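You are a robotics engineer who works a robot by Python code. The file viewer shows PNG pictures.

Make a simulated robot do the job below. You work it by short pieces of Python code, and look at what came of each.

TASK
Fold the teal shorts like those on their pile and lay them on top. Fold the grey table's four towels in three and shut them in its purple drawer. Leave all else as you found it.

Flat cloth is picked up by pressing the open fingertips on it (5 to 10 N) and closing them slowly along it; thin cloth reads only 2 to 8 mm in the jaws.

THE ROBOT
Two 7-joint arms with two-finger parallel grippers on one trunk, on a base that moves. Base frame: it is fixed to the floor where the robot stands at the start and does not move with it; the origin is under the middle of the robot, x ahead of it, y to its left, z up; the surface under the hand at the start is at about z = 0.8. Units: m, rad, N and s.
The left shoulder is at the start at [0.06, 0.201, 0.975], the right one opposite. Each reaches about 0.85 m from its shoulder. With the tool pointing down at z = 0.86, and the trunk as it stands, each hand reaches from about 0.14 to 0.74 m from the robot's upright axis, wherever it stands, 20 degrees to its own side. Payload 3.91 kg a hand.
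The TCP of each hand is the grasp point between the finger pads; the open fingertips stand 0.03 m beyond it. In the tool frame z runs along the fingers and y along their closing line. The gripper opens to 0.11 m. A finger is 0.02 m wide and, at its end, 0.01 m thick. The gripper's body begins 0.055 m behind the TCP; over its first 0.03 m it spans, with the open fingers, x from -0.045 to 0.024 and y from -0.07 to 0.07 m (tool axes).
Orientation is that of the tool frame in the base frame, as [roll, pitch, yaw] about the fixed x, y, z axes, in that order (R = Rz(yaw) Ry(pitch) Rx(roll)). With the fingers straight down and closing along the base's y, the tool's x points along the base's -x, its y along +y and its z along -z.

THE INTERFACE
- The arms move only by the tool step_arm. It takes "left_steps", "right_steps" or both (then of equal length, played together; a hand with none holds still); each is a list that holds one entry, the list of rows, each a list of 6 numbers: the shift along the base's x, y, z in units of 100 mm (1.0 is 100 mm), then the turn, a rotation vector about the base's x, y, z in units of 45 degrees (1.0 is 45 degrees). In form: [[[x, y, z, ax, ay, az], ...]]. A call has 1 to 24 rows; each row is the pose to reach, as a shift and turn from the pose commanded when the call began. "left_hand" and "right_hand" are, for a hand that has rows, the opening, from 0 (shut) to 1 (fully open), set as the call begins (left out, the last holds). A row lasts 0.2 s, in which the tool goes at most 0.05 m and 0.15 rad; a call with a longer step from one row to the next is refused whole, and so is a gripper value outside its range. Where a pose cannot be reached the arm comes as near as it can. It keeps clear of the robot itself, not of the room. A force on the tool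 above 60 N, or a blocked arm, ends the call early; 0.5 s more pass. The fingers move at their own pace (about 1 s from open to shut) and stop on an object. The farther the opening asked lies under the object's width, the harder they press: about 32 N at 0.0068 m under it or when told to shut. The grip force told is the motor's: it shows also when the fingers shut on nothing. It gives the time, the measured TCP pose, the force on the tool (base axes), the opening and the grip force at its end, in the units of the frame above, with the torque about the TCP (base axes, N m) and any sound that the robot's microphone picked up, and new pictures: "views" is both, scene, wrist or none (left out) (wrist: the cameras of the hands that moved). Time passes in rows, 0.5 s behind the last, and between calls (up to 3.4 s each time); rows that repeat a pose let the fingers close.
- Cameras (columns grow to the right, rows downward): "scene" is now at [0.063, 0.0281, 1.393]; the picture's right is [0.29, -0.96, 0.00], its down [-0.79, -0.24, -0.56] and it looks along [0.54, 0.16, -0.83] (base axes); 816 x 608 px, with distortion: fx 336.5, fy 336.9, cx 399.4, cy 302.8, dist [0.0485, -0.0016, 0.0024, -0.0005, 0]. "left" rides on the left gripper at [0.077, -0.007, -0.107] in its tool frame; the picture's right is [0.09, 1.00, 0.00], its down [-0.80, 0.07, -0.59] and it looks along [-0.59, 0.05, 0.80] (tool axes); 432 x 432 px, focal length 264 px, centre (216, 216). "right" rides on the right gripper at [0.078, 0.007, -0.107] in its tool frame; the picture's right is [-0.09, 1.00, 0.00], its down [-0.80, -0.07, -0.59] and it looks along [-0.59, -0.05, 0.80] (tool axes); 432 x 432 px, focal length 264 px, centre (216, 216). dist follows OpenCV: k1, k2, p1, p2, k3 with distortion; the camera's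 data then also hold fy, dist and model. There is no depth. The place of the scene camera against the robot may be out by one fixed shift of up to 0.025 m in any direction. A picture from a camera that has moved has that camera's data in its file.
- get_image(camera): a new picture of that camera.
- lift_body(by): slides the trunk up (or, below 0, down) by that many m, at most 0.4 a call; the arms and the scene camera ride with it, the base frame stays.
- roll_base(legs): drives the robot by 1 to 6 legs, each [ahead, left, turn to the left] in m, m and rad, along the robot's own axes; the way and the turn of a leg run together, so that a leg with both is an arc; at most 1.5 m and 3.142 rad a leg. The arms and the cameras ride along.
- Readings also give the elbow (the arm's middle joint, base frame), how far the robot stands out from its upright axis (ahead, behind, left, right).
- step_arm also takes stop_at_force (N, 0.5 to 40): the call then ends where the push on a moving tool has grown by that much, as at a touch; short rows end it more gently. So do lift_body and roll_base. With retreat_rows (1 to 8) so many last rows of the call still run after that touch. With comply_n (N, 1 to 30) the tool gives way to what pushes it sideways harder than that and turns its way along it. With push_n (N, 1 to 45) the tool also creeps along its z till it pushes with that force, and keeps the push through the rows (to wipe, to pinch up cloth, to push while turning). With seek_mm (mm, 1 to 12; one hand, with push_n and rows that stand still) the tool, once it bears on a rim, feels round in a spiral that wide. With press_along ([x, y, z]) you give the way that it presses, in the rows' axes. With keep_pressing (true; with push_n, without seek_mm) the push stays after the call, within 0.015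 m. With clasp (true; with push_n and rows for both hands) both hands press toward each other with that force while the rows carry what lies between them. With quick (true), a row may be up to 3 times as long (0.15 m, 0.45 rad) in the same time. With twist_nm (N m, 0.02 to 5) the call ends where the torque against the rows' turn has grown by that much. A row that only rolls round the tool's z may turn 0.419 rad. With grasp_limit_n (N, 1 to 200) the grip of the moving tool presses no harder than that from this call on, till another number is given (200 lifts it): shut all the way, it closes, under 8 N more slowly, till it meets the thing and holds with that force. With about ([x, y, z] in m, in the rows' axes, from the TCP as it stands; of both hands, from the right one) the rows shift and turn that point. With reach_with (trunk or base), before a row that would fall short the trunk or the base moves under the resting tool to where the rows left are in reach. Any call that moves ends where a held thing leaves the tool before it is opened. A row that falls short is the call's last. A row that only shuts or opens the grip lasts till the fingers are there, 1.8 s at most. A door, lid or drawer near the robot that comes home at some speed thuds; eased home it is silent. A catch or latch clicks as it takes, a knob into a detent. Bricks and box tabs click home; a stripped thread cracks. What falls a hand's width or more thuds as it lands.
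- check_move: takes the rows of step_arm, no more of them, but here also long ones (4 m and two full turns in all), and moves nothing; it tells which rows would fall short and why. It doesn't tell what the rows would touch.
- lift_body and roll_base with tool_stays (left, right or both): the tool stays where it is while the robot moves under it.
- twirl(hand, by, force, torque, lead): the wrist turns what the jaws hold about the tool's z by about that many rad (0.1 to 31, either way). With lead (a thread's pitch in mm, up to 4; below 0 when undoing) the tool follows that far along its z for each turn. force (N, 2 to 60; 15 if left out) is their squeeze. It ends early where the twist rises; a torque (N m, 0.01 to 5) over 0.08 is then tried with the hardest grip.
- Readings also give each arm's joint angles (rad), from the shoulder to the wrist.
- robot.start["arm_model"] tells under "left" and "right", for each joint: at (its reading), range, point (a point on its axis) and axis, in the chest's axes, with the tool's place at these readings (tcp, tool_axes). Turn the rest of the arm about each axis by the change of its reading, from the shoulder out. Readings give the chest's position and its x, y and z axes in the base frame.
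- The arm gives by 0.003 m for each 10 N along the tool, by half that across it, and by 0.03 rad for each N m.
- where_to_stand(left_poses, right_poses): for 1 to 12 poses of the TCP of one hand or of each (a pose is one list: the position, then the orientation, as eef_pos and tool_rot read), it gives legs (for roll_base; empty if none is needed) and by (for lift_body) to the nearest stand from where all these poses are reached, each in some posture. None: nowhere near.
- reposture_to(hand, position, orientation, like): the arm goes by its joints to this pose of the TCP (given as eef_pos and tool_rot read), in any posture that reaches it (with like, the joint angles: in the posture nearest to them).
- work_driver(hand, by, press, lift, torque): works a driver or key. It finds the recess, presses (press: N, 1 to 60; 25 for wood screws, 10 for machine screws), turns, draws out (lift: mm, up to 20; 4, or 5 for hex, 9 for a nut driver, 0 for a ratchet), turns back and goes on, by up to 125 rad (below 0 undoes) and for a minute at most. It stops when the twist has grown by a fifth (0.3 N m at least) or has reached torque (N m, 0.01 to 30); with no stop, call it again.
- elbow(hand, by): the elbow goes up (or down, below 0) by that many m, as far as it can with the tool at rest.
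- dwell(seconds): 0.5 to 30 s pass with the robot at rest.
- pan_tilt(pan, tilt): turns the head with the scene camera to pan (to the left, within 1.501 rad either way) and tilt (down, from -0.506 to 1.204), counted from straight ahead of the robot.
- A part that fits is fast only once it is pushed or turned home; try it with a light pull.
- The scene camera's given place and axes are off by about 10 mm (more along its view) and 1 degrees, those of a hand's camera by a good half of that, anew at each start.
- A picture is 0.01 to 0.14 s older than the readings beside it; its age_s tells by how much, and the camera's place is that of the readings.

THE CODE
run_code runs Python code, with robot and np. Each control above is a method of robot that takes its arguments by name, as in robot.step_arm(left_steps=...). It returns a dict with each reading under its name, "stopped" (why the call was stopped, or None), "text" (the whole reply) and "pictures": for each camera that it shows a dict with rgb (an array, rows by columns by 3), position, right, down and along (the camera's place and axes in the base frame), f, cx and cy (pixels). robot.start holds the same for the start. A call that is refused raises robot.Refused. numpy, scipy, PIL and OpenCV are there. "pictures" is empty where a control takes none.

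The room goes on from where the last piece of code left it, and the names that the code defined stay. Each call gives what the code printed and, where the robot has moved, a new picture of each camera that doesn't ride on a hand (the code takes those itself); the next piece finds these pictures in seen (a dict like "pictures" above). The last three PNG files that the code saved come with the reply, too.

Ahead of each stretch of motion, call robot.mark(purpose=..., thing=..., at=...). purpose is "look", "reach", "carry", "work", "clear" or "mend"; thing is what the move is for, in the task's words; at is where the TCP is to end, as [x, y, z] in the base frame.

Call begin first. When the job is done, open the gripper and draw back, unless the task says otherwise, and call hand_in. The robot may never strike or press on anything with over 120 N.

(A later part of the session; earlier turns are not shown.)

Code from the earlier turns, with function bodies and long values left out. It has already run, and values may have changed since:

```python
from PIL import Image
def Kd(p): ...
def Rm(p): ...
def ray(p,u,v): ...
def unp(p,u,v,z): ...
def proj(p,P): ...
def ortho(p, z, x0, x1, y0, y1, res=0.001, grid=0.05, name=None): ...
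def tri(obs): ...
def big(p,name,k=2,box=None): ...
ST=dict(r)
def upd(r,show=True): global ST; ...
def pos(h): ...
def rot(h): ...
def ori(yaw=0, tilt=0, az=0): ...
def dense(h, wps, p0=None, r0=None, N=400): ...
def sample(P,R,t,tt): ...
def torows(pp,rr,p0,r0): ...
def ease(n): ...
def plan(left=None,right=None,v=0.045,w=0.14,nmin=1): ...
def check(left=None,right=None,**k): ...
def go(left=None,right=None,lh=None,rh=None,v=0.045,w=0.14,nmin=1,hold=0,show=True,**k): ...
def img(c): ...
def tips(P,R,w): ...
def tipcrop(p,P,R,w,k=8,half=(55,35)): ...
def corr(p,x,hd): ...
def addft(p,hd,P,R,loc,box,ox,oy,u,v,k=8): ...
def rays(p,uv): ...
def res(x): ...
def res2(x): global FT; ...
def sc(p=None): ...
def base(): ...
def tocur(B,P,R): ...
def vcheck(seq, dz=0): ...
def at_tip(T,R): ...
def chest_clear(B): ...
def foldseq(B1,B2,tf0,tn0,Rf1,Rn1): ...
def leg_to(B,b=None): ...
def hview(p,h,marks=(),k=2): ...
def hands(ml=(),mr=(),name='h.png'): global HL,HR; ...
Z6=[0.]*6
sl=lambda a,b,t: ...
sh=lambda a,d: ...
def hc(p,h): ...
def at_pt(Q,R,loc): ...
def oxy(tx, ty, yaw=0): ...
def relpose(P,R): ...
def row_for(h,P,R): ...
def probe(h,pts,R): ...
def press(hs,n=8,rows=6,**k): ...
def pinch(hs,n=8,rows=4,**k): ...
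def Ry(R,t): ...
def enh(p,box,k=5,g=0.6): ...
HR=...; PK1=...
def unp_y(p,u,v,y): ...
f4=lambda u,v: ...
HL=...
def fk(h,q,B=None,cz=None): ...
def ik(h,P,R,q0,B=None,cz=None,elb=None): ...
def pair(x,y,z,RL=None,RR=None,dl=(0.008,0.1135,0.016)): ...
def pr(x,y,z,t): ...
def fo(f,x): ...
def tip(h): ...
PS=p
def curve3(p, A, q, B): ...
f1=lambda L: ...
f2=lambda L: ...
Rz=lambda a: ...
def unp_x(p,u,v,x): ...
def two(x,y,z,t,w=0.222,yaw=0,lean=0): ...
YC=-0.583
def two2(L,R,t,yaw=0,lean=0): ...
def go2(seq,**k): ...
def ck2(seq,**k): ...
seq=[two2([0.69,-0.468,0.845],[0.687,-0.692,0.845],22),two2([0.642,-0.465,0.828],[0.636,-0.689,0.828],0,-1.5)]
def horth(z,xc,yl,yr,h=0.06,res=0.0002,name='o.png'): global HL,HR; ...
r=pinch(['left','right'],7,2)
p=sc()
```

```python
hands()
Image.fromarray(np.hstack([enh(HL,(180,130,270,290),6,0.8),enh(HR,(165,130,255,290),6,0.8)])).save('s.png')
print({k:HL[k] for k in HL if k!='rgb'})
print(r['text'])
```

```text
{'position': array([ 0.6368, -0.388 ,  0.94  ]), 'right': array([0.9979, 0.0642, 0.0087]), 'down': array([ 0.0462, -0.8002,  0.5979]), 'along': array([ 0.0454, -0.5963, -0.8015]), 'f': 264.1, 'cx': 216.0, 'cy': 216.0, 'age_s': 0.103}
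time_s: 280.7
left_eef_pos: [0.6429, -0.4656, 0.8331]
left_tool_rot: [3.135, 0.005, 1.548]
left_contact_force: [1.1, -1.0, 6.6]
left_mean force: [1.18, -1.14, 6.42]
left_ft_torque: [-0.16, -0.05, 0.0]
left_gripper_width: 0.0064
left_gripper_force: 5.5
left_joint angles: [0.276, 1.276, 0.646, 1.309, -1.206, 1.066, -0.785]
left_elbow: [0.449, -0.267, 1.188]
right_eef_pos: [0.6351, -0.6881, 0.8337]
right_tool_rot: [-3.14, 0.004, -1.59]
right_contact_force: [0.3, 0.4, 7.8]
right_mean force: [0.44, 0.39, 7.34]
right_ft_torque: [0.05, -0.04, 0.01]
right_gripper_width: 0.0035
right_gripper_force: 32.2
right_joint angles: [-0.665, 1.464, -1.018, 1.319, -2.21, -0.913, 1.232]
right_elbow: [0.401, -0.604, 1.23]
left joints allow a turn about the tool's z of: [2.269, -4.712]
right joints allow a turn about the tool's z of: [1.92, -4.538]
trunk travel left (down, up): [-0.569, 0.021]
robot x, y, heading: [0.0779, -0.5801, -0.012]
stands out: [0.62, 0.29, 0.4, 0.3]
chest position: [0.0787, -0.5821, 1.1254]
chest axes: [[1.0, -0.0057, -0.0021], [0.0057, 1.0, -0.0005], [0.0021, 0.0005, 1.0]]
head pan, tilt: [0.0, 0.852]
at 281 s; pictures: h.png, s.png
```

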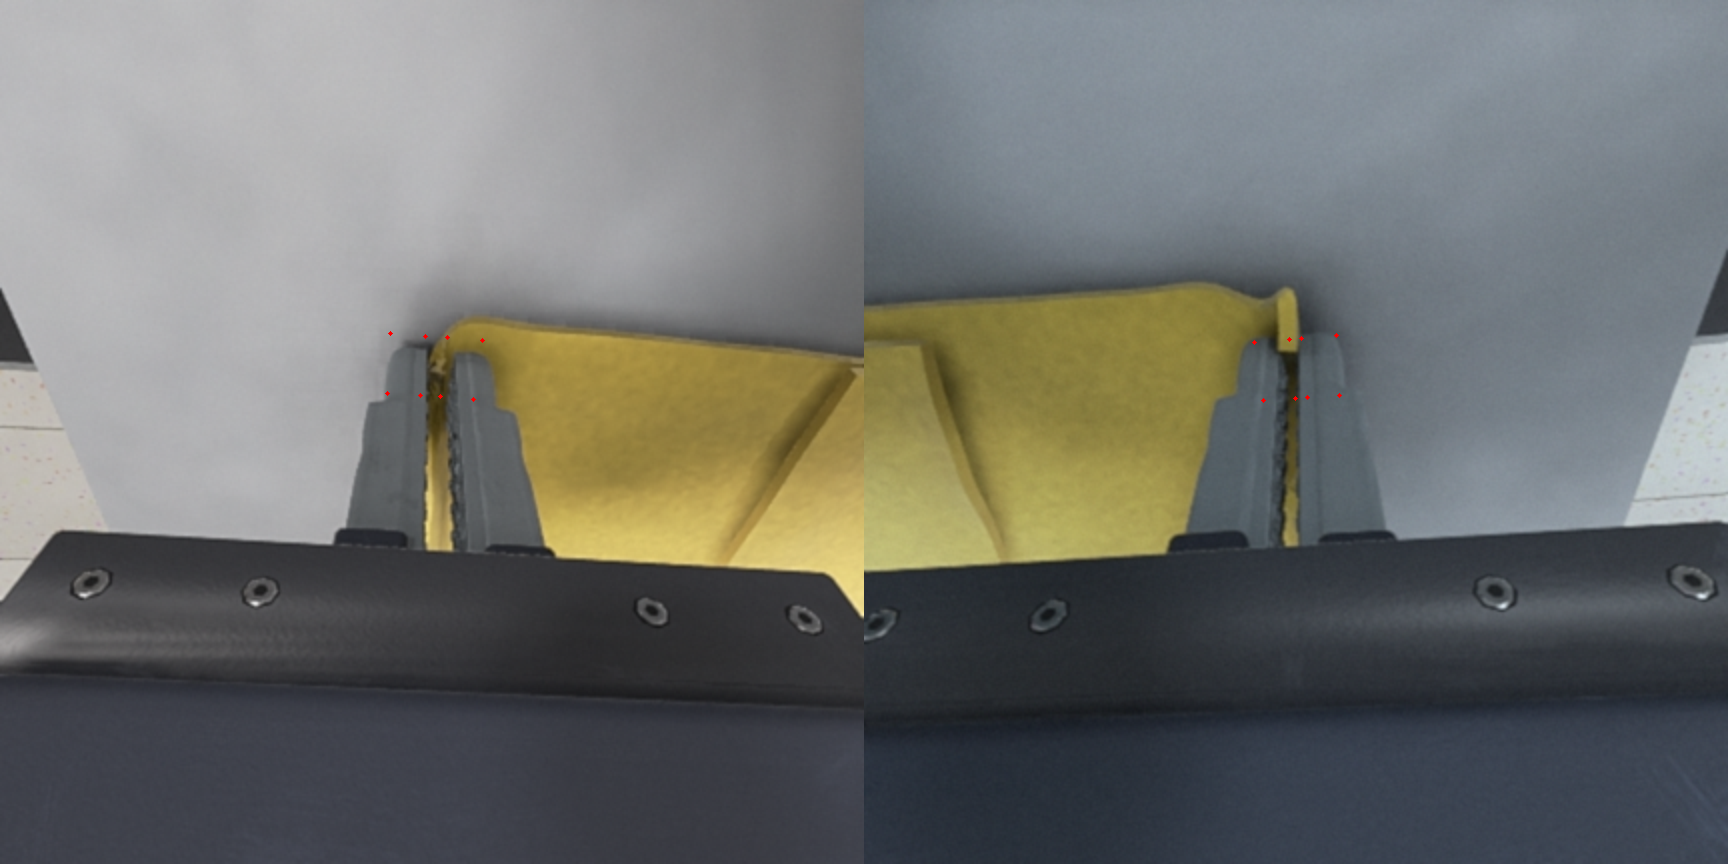

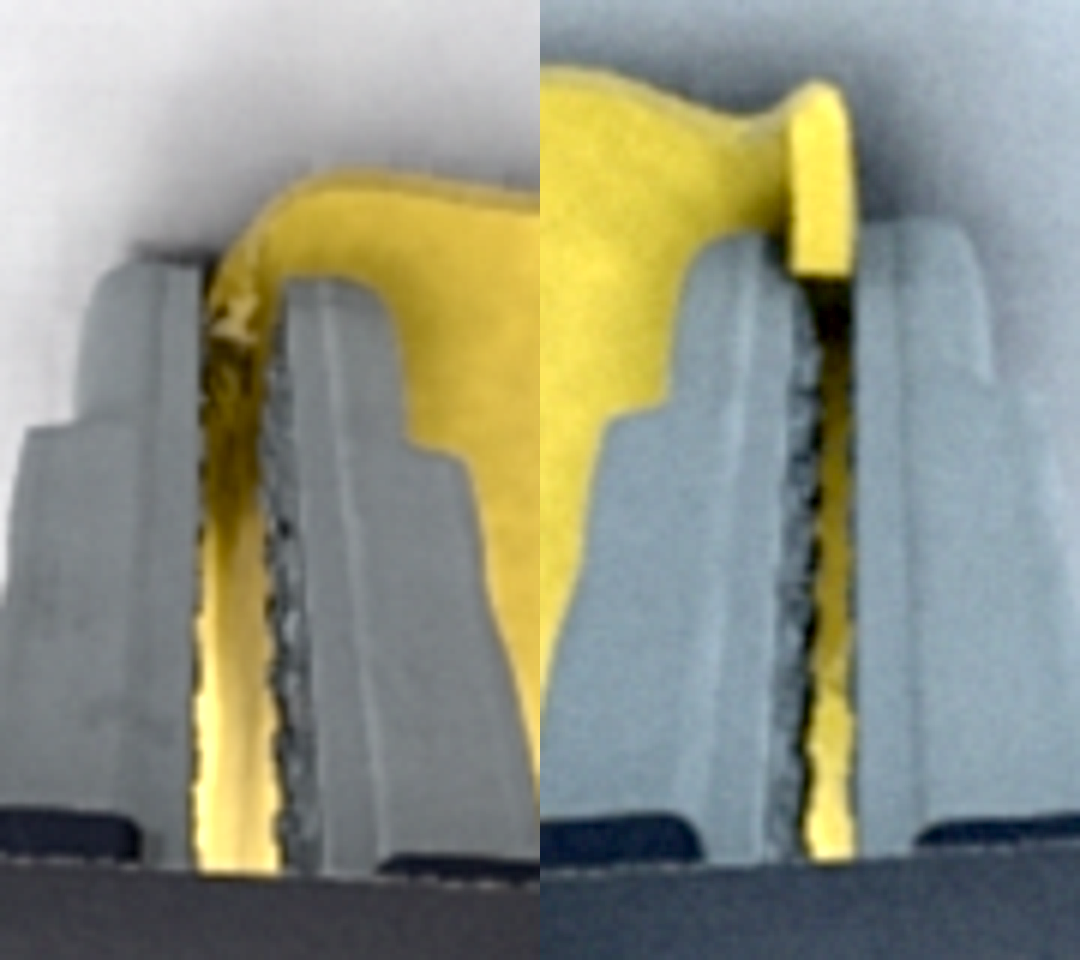

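```python
print(unp(hc(HL,'left'),426,185,0.806),unp(hc(HR,'right'),30,172,0.806))
seq=[two2([0.660,-0.466,0.855],[0.652,-0.689,0.85],0,-2),two2([0.70,-0.468,0.895],[0.688,-0.691,0.887],-4,-2.5),two2([0.755,-0.470,0.912],[0.738,-0.693,0.902],-10,-3)]
robot.mark(purpose='work',thing='yellow towel',at=[0.743,-0.693,0.932])
if ck2(seq,v=0.03): r=go2(seq,v=0.03)
p=sc(); hands(); o=ortho(p,0.806,0.5,1.1,-0.9,-0.3,0.0007,0.05,'o.png')
```

```text
[ 0.76309636 -0.45444885  0.806     ] [ 0.7374587  -0.70797257  0.806     ]
n 8 left hand would fall short: row 8 (row 8: joint 4 at its end (1 is at the shoulder); short by 0.01 m and 0.017 rad; no clear posture reaches the last pose from here; it does with the base 0.1 m ahead and 0.0 to the left; it does with the tool turned by [0.349, -0.384, -0.07] rad about the base axes; with reach_with the robot looks for a place from which the rows are in reach)
at 281 s; pictures: scene, h.png, o.png
```

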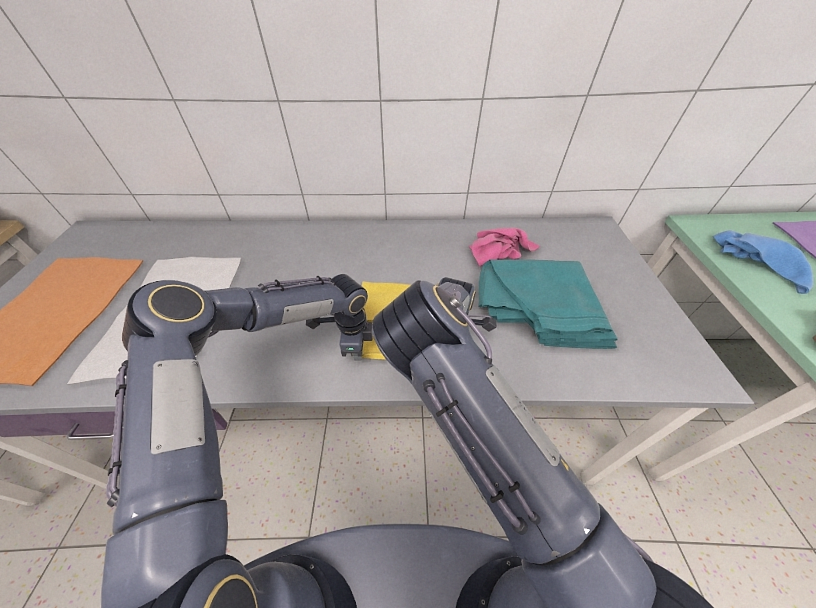

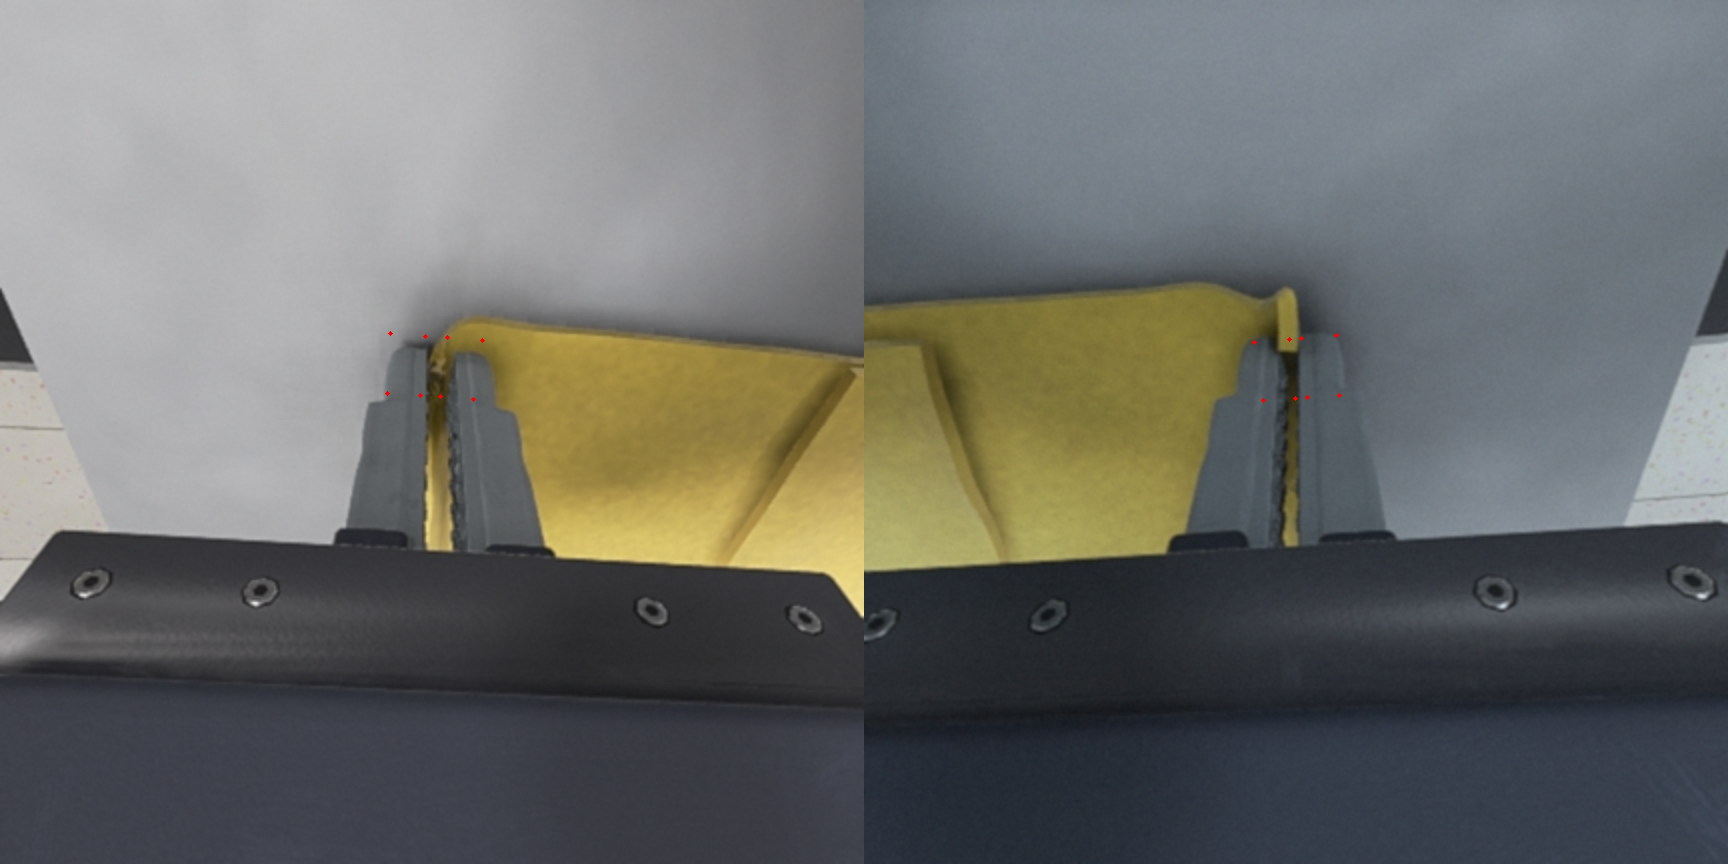

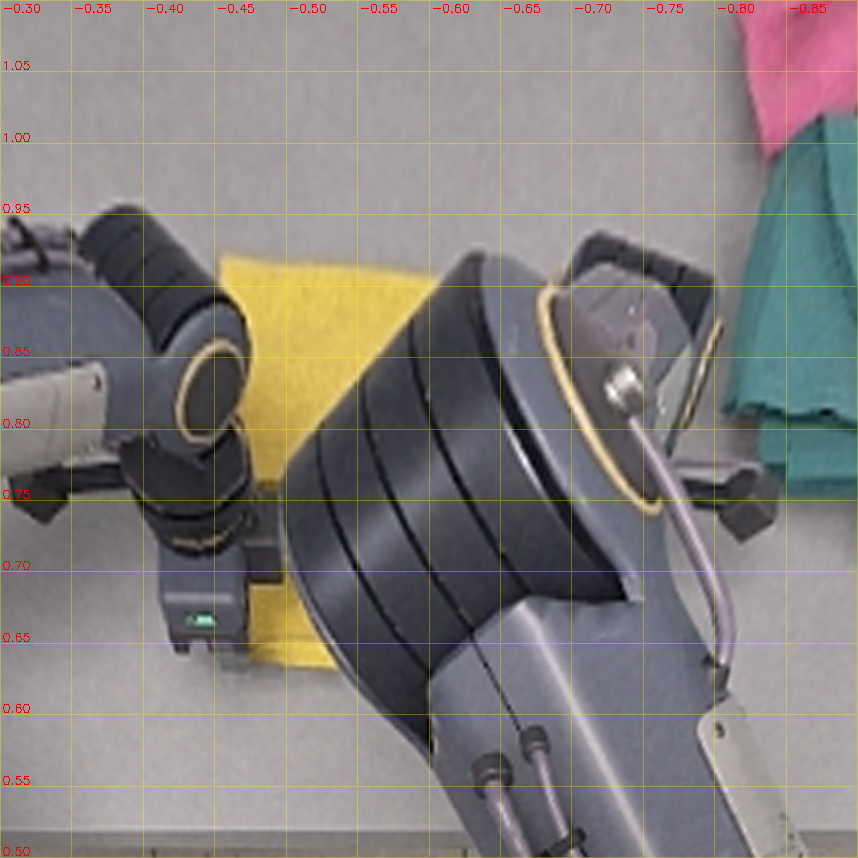

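```python
seq=[two2([0.660,-0.466,0.855],[0.652,-0.689,0.85],0,-2),two2([0.695,-0.468,0.893],[0.683,-0.691,0.883],0,-2.5),two2([0.735,-0.470,0.912],[0.718,-0.693,0.899],0,-3)]
if ck2(seq,v=0.03): r=go2(seq,v=0.03)
p=sc(); hands()
```

```text
n 7 every row is in reach
t 282.5 stopped None base [0.0779, -0.5801, -0.012] chest z 1.1251
  left [0.7346, -0.4693, 0.9382] [-3.129, 0.0, 1.515] F [-0.2, -1.6, 0.1] w 0.0061 g 4.4 el [0.463, -0.323, 1.196]
  right [0.7168, -0.6933, 0.9265] [3.138, 0.002, -1.621] F [0.0, 1.4, 0.1] w 0.0026 g 32.1 el [0.422, -0.64, 1.23]
  ! left joints allow a turn about the tool's z of: [1.92, -4.363]
  ! right joints allow a turn about the tool's z of: [1.571, -4.538]
at 283 s; pictures: scene, h.png
```

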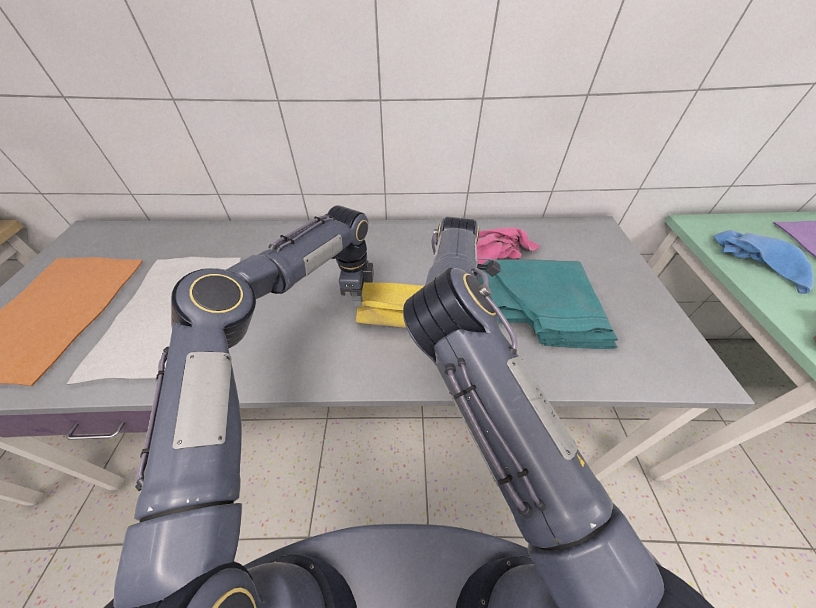

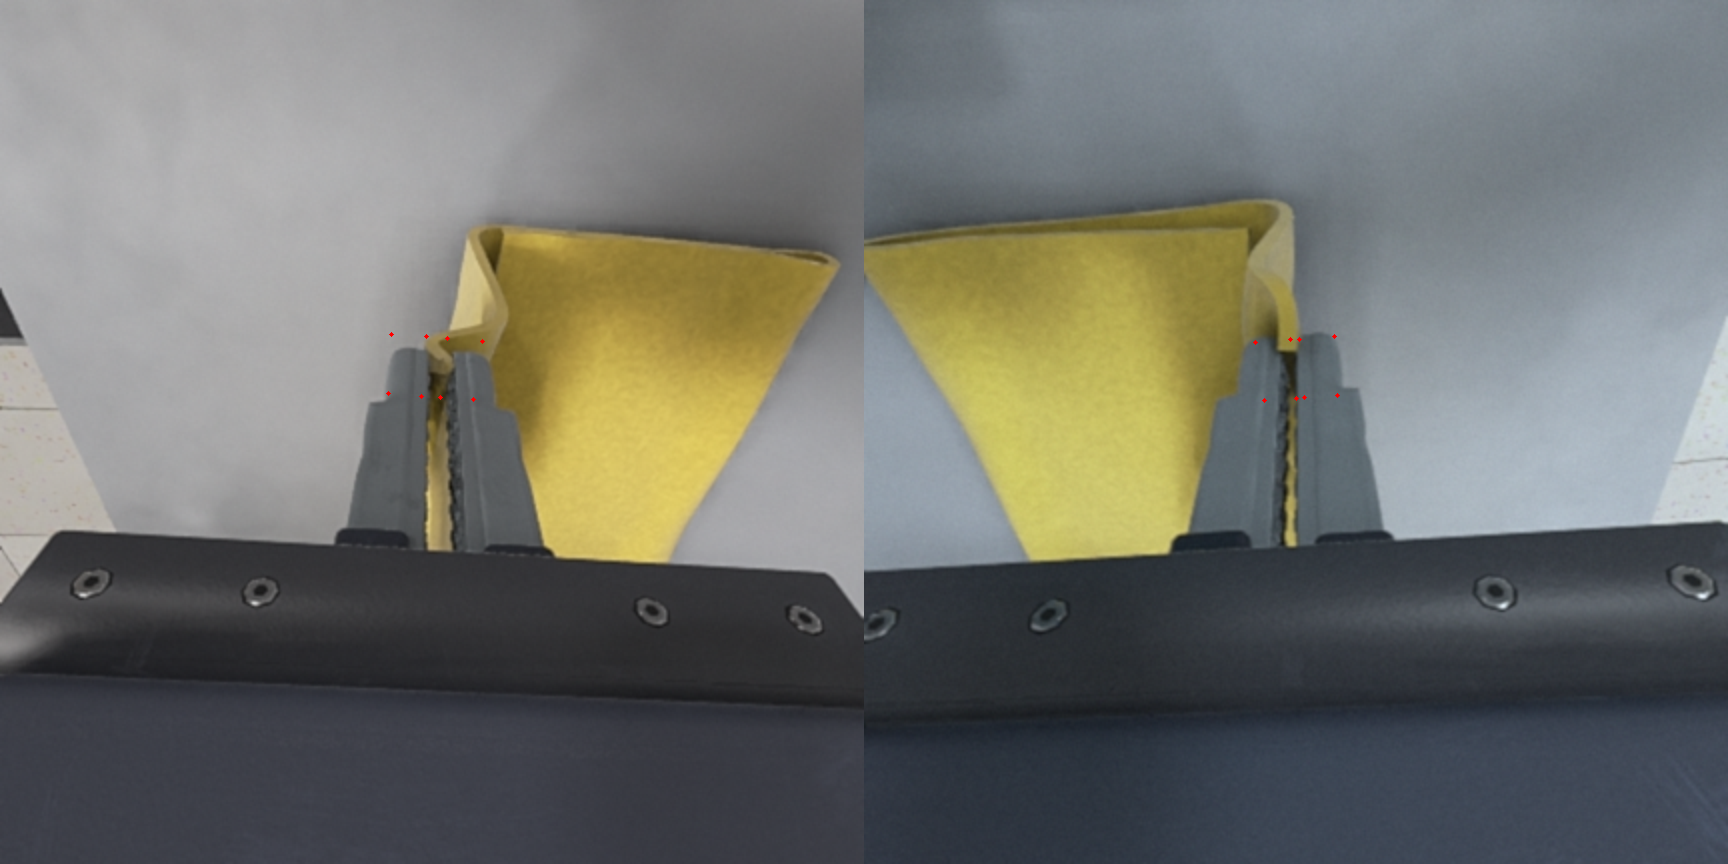

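```python
cur=((pos('left'),rot('left')),(pos('right'),rot('right')))
endq=[two2([0.82,-0.473,0.89],[0.795,-0.694,0.88],-22,-3),two2([0.872,-0.474,0.826],[0.838,-0.695,0.826],-35,-3),two2([0.925,-0.474,0.83],[0.895,-0.695,0.83],-35,-3)]
c=vcheck([((x,-0.583,0),)+cur for x in np.arange(0.1,0.39,0.03)]+[((0.38,-0.583,0),)+e for e in endq])
if 'every row' in c['text']:
    r=upd(robot.roll_base(legs=[[0.302,0,0]],tool_stays='both'))
    hands()
```

```text
every row is in reach
t 289.5 stopped None base [0.3843, -0.5827, -0.012] chest z 1.1249
  left [0.7349, -0.4713, 0.9388] [-3.133, -0.007, 1.512] F [0.2, -0.9, 0.0] w 0.0061 g 5.3 el [0.665, -0.23, 1.326]
  right [0.7162, -0.6956, 0.9264] [3.138, 0.002, -1.627] F [-0.1, 1.5, 0.2] w 0.0026 g 32.3 el [0.551, -0.591, 1.376]
at 289 s; pictures: scene, h.png
```

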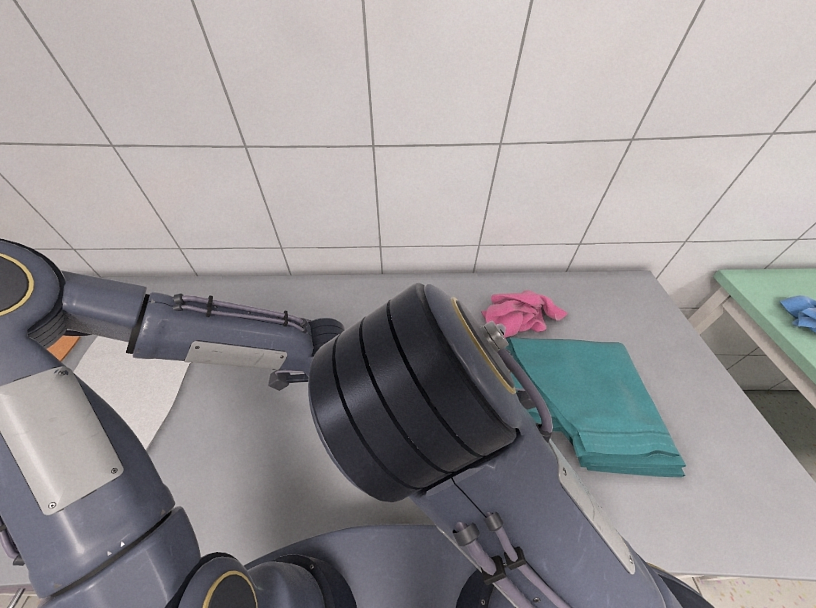

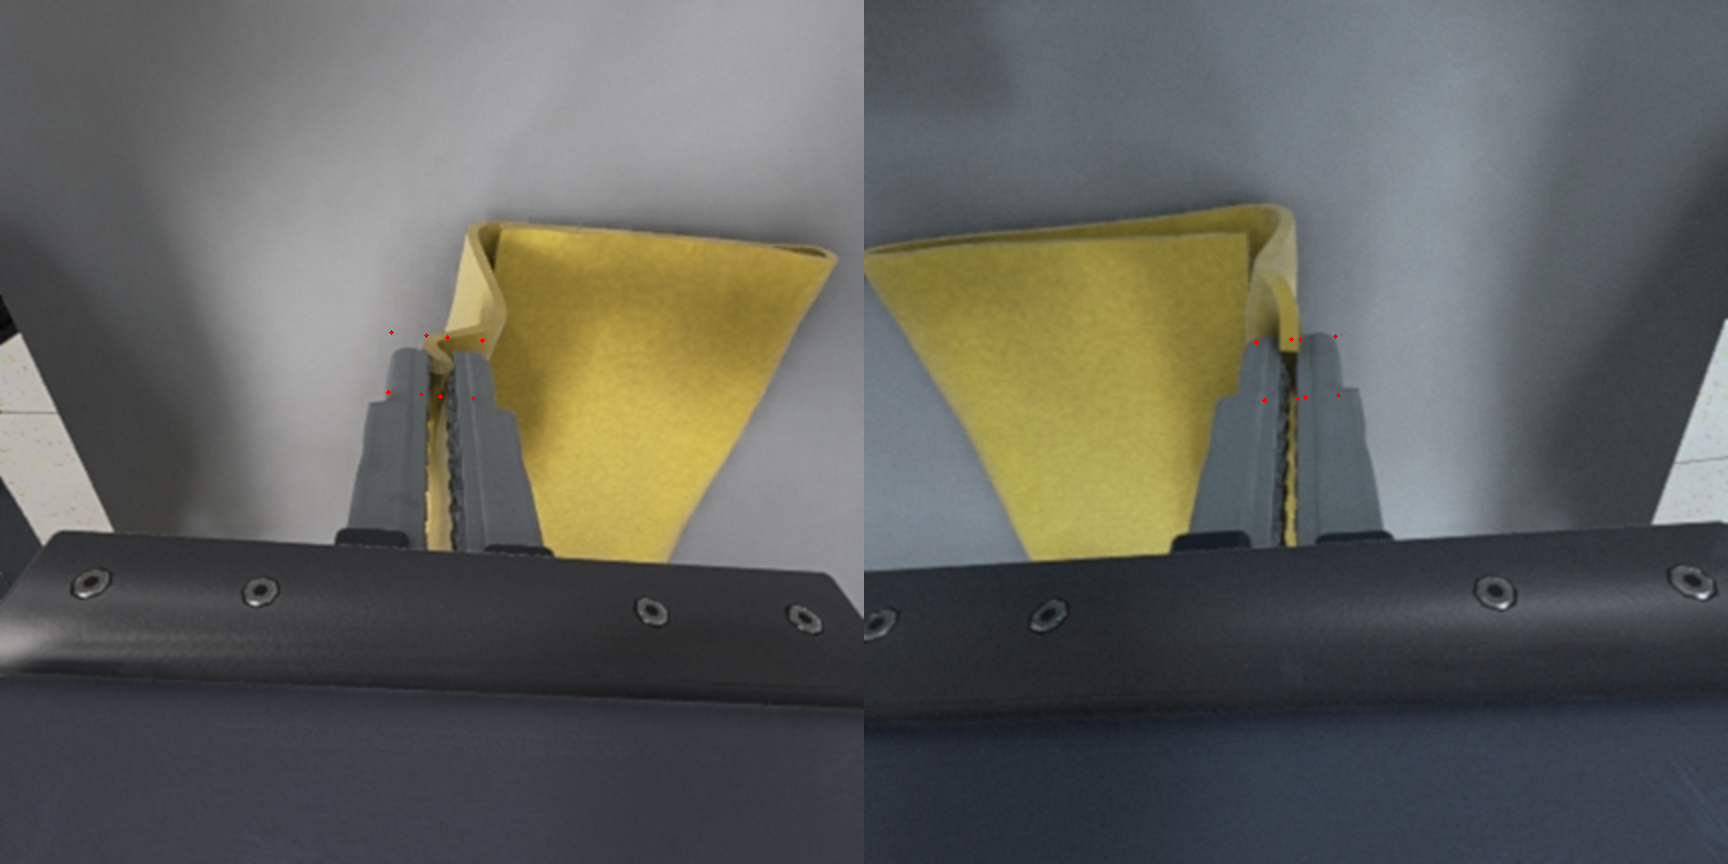

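```python
seq=[two2([0.78,-0.474,0.915],[0.757,-0.695,0.900],-12,-3),two2([0.835,-0.476,0.888],[0.805,-0.697,0.877],-25,-3),two2([0.864,-0.477,0.85],[0.829,-0.698,0.847],-33,-3),two2([0.870,-0.477,0.824],[0.835,-0.698,0.824],-35,-3)]
robot.mark(purpose='work',thing='yellow towel',at=[0.852,-0.698,0.849])
if ck2(seq,v=0.03): r=go2(seq,v=0.03)
hands()
```

```text
n 10 every row is in reach
t 292.0 stopped None base [0.3842, -0.5827, -0.012] chest z 1.125
  left [0.8869, -0.4781, 0.8484] [-2.532, 0.002, 1.52] F [0.9, -0.4, 2.0] w 0.0054 g 2.9 el [0.771, -0.3161, 1.146]
  right [0.8518, -0.699, 0.8484] [2.532, 0.007, -1.621] F [-0.3, 1.3, 1.1] w 0.0026 g 32.1 el [0.727, -0.632, 1.204]
  ! left joints allow a turn about the tool's z of: [2.094, -4.538]
  ! right joints allow a turn about the tool's z of: [1.745, -4.538]
at 292 s; pictures: scene, h.png
```

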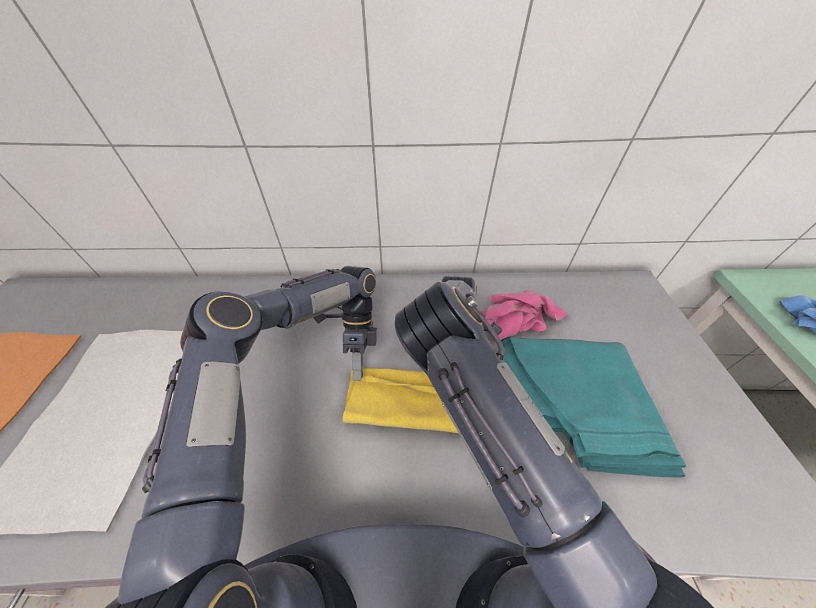

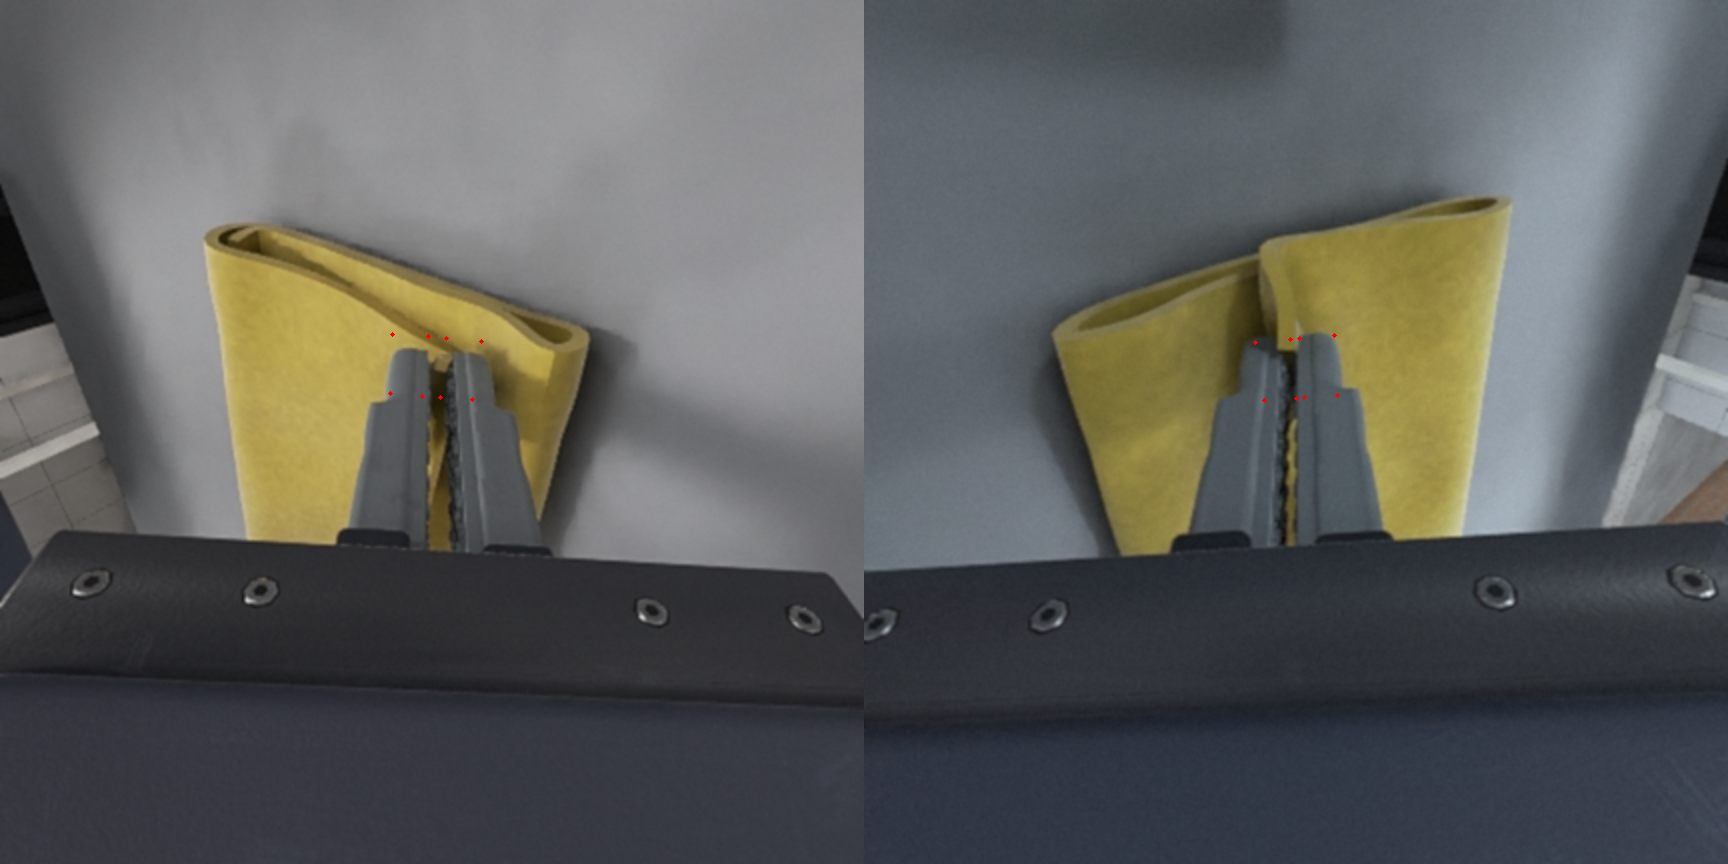

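```python
robot.mark(purpose='clear',thing='yellow towel',at=[0.91,-0.698,0.88])
r=go2([two2([0.871,-0.477,0.831],[0.843,-0.698,0.827],-35,-3)],v=0.01,show=False)
r=upd(robot.step_arm(left_steps=[[Z6]],right_steps=[[Z6]],left_hand=0.2,right_hand=0.18))
hands(name='h0.png')
seq=[two2([0.895,-0.477,0.838],[0.87,-0.698,0.834],-33,-3),two2([0.915,-0.477,0.875],[0.895,-0.70,0.875],-20,-3)]
if ck2(seq,v=0.02): r=go2(seq,v=0.02)
hands()
```

```text
t 293.8 stopped None base [0.3842, -0.5827, -0.012] chest z 1.125
  left [0.8887, -0.478, 0.8554] [-2.529, -0.003, 1.515] F [0.3, 0.6, 0.9] w 0.0214 g 0.1 el [0.771, -0.318, 1.15]
  right [0.8608, -0.6994, 0.852] [2.532, -0.004, -1.623] F [-0.3, 0.0, 0.2] w 0.0195 g 0.1 el [0.729, -0.636, 1.201]
  ! left joints allow a turn about the tool's z of: [2.094, -4.538]
  ! right joints allow a turn about the tool's z of: [1.745, -4.538]
n 5 every row is in reach
t 295.4 stopped None base [0.3842, -0.5827, -0.012] chest z 1.1255
  left [0.9257, -0.478, 0.9034] [-2.793, 0.0, 1.518] F [0.6, 0.6, 0.9] w 0.0214 g 0.0 el [0.76, -0.3, 1.199]
  right [0.9054, -0.6999, 0.9024] [2.787, -0.002, -1.627] F [-0.2, -0.2, 0.1] w 0.0195 g 0.2 el [0.71, -0.629, 1.247]
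  ! left joints allow a turn about the tool's z of: [2.094, -4.712]
  ! right joints allow a turn about the tool's z of: [1.745, -4.538]
at 295 s; pictures: scene, h0.png, h.png
```

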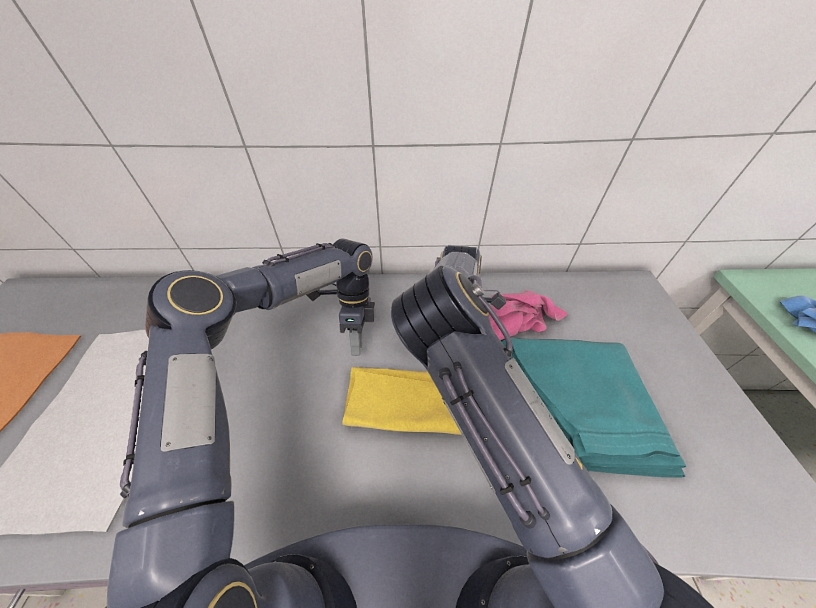

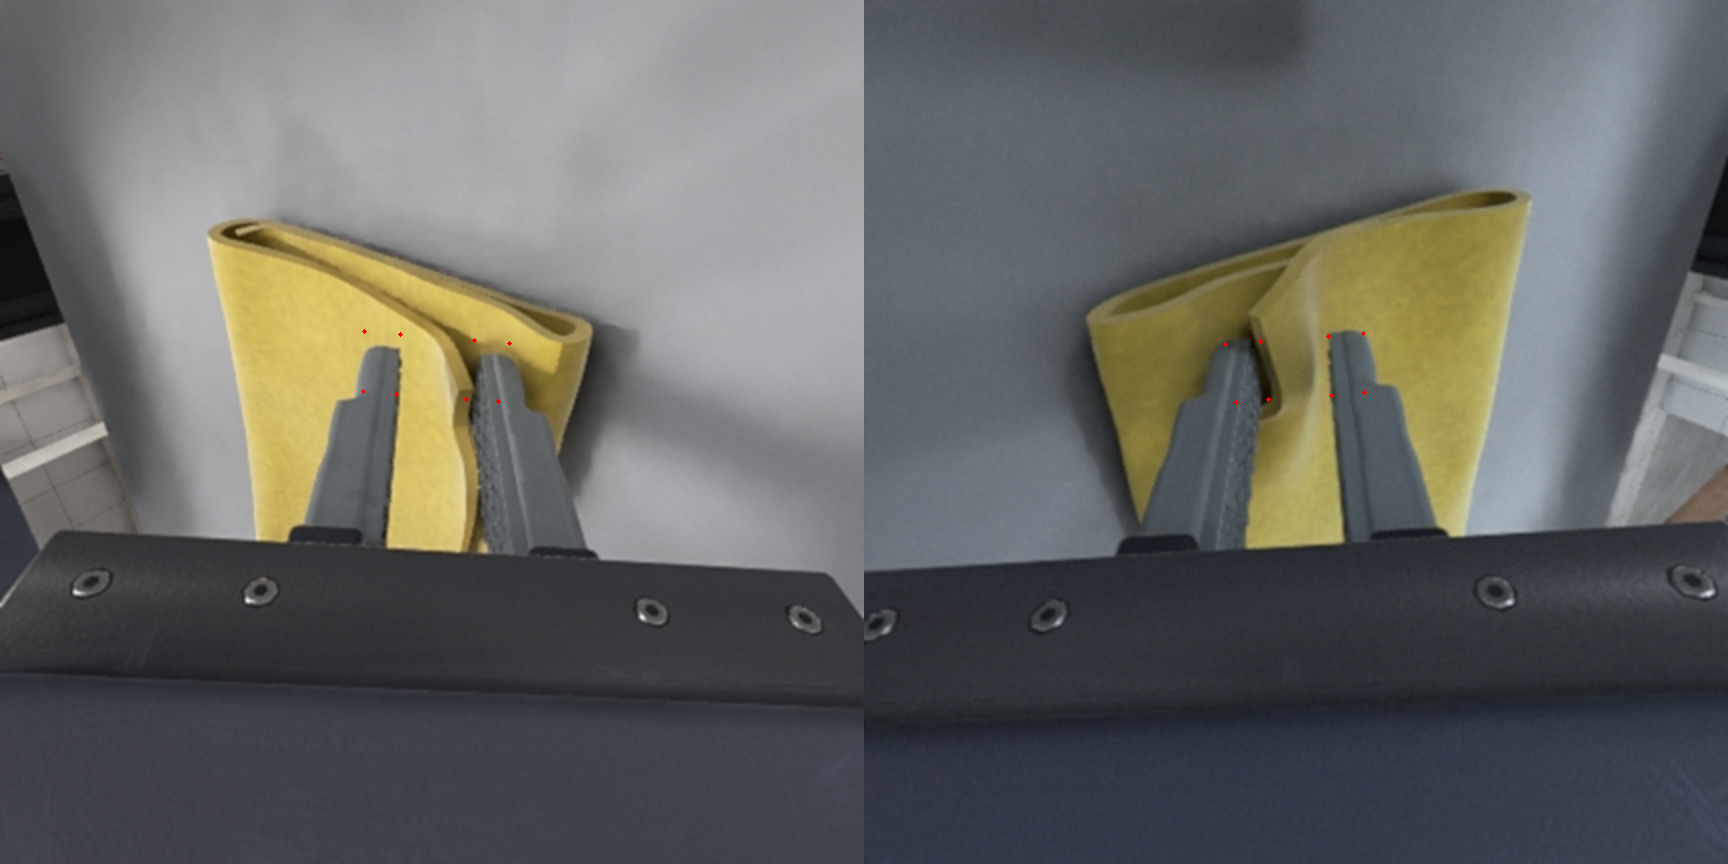

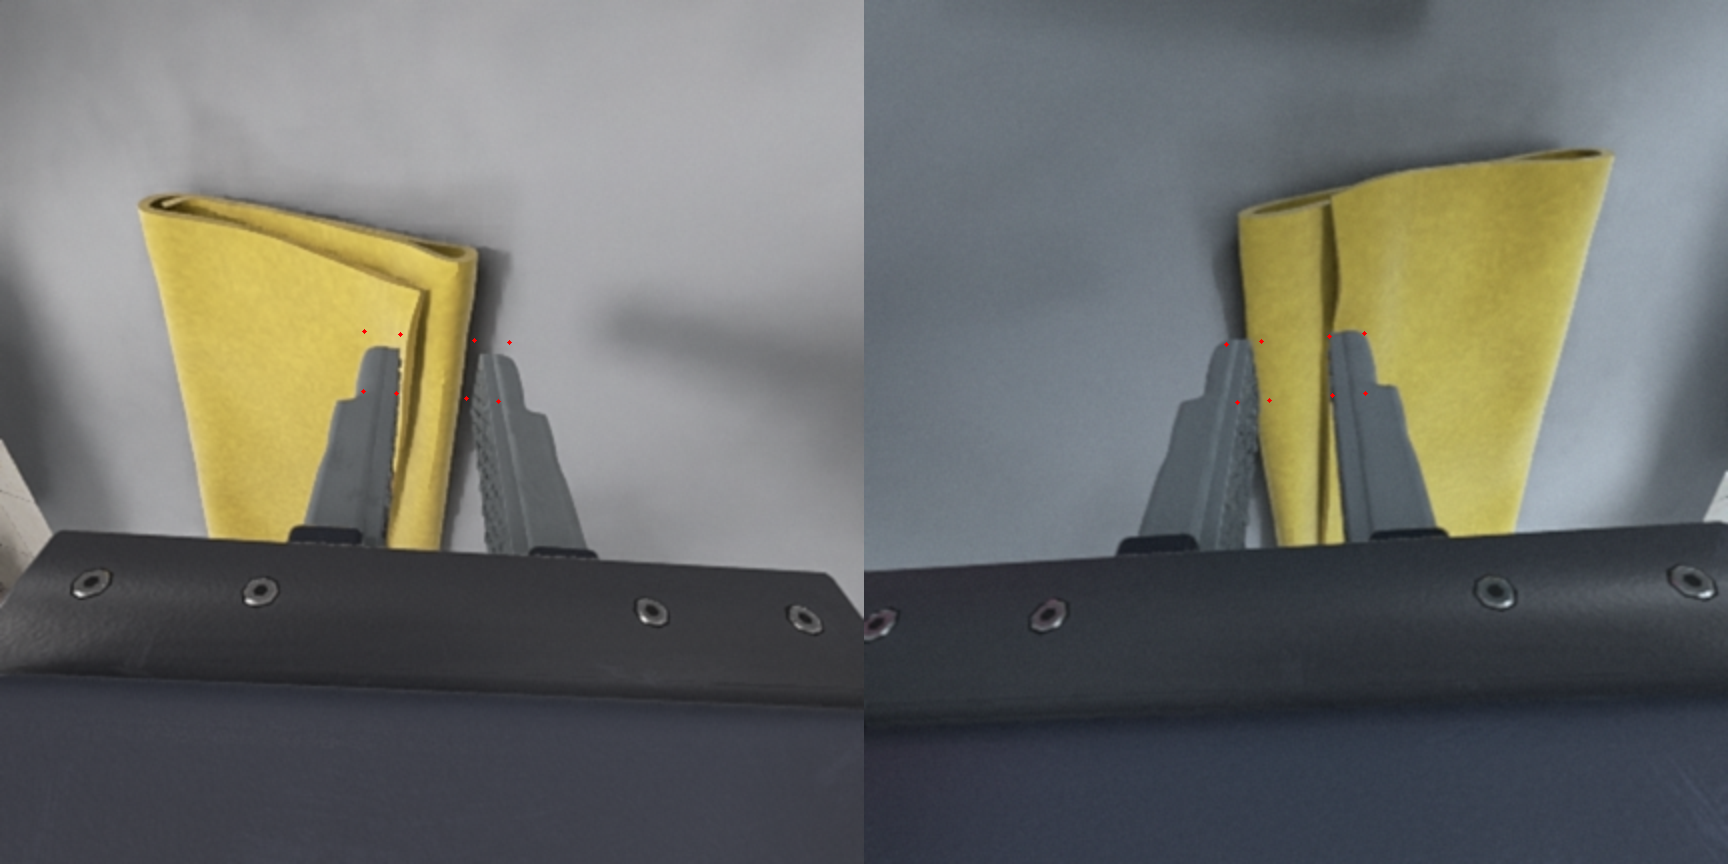

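```python
p=sc()
Image.fromarray(np.hstack([enh(p,(525,280,585,340),14,0.9),enh(PK1,(95,125,185,215),840/90,0.9),enh(PS,(370,280,430,340),14,0.9)])).save('s.png')
print(PK1['cx'],PK1['cy'])
```

```text
217.5 221.5
at 295 s; pictures: none, as the robot has not moved
```

View s.png

```text
The path s.png is not an absolute path, it should start with `/`. Maybe you meant /s.png?
```

```python
a=[enh(p,(525,280,585,340),10,0.9),enh(PK1,(95,125,195,225),6,0.9),enh(PS,(370,280,430,340),10,0.9)]
Image.fromarray(np.hstack(a)).save('s2.png')
```

```text
at 295 s; pictures: s2.png
```

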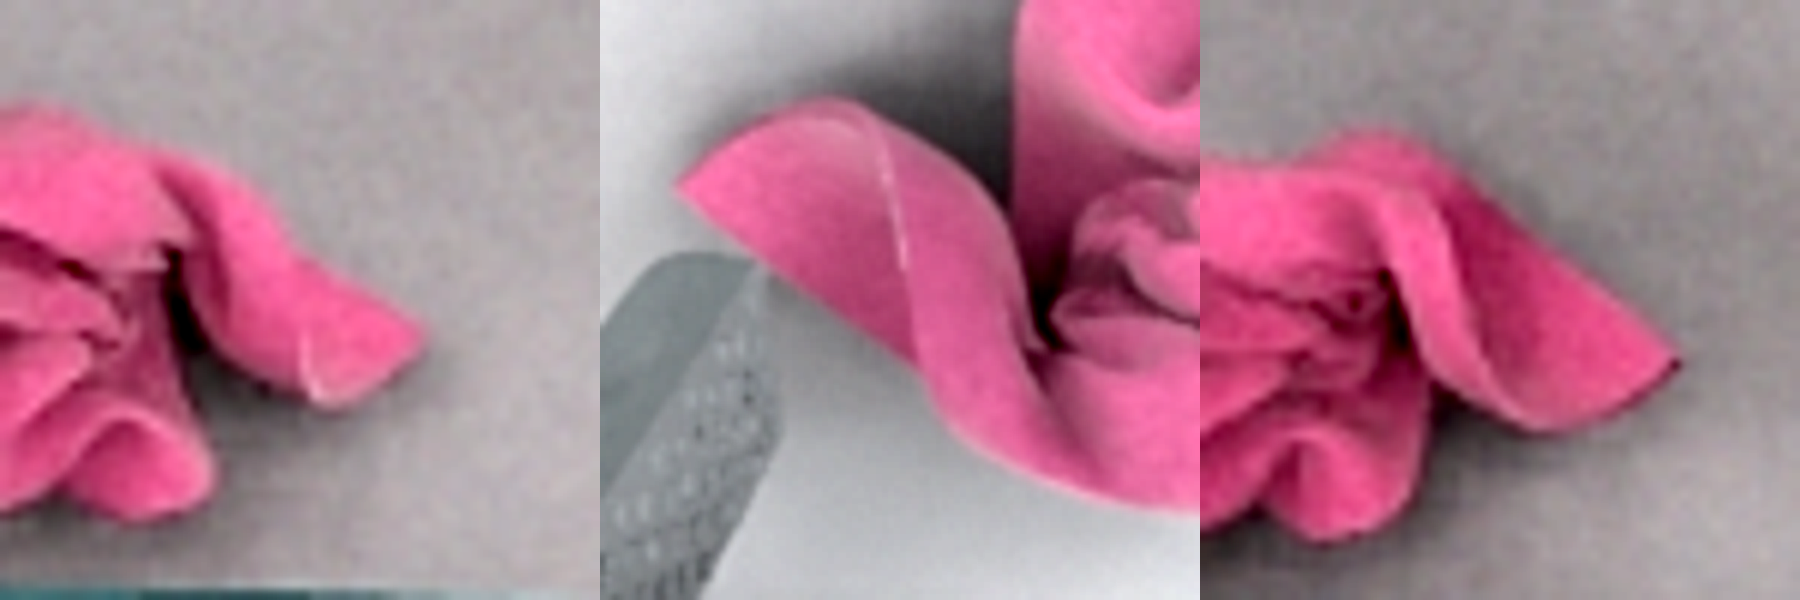

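```python
print(tri([(p,525+427/10-.5,280+335/10-.5),(PK1,95+(677-600)/6-.5,125+188/6-.5),(PS,370+(1680-1200)/10-.5,280+360/10-.5)]))
RP=ori(0,22,0)
RG=fo([0.1,-0.96,-0.26],[0,0,-1])
Rw=[at_tip([0.96,-0.82,0.94],sl(rot('right'),RP,0.45)),at_tip([1.04,-0.99,0.925],sl(rot('right'),RP,0.9)),at_tip([1.062,-1.038,0.865],RP)]
Lw=[at_tip([0.91,-0.46,0.96],sl(rot('left'),RG,0.3)),at_tip([0.90,-0.47,1.07],sl(rot('left'),RG,0.75)),at_tip([0.90,-0.49,1.13],RG)]
c=check(Lw,Rw+[at_tip([1.075,-1.037,0.80],RP)])
if 'every row' in c['text']:
    robot.mark(purpose='reach',thing='pink towel',at=[1.064,-1.037,0.831])
    r=go(Lw,Rw,rh=0.036/0.11,lh=0.3)
    hands(); Image.fromarray(ortho(hc(HR,'right'),0.803,1.0,1.16,-1.10,-0.94,0.0002,0.01)).save('o.png')
```

```text
(array([ 1.0776413 , -1.05260714,  0.81175203]), [array([-0.2,  0.6]), array([-0.6,  2.4]), array([-0. ,  0.4])])
n 18 every row is in reach
t 298.9 stopped None base [0.3842, -0.5827, -0.012] chest z 1.125
  left [0.8969, -0.4608, 1.1379] [-3.121, 1.307, 1.693] F [1.2, 0.4, -0.3] w 0.0326 g 0.1 el [0.612, -0.096, 1.171]
  right [1.0508, -1.0386, 0.8929] [-3.138, 0.379, -3.138] F [-0.3, 0.3, 0.0] w 0.0355 g 0.0 el [0.765, -0.83, 1.191]
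  ! left joints allow a turn about the tool's z of: [2.269, -5.061]
  ! right joints allow a turn about the tool's z of: [0.698, -5.411]
at 299 s; pictures: scene, h.png, o.png
```

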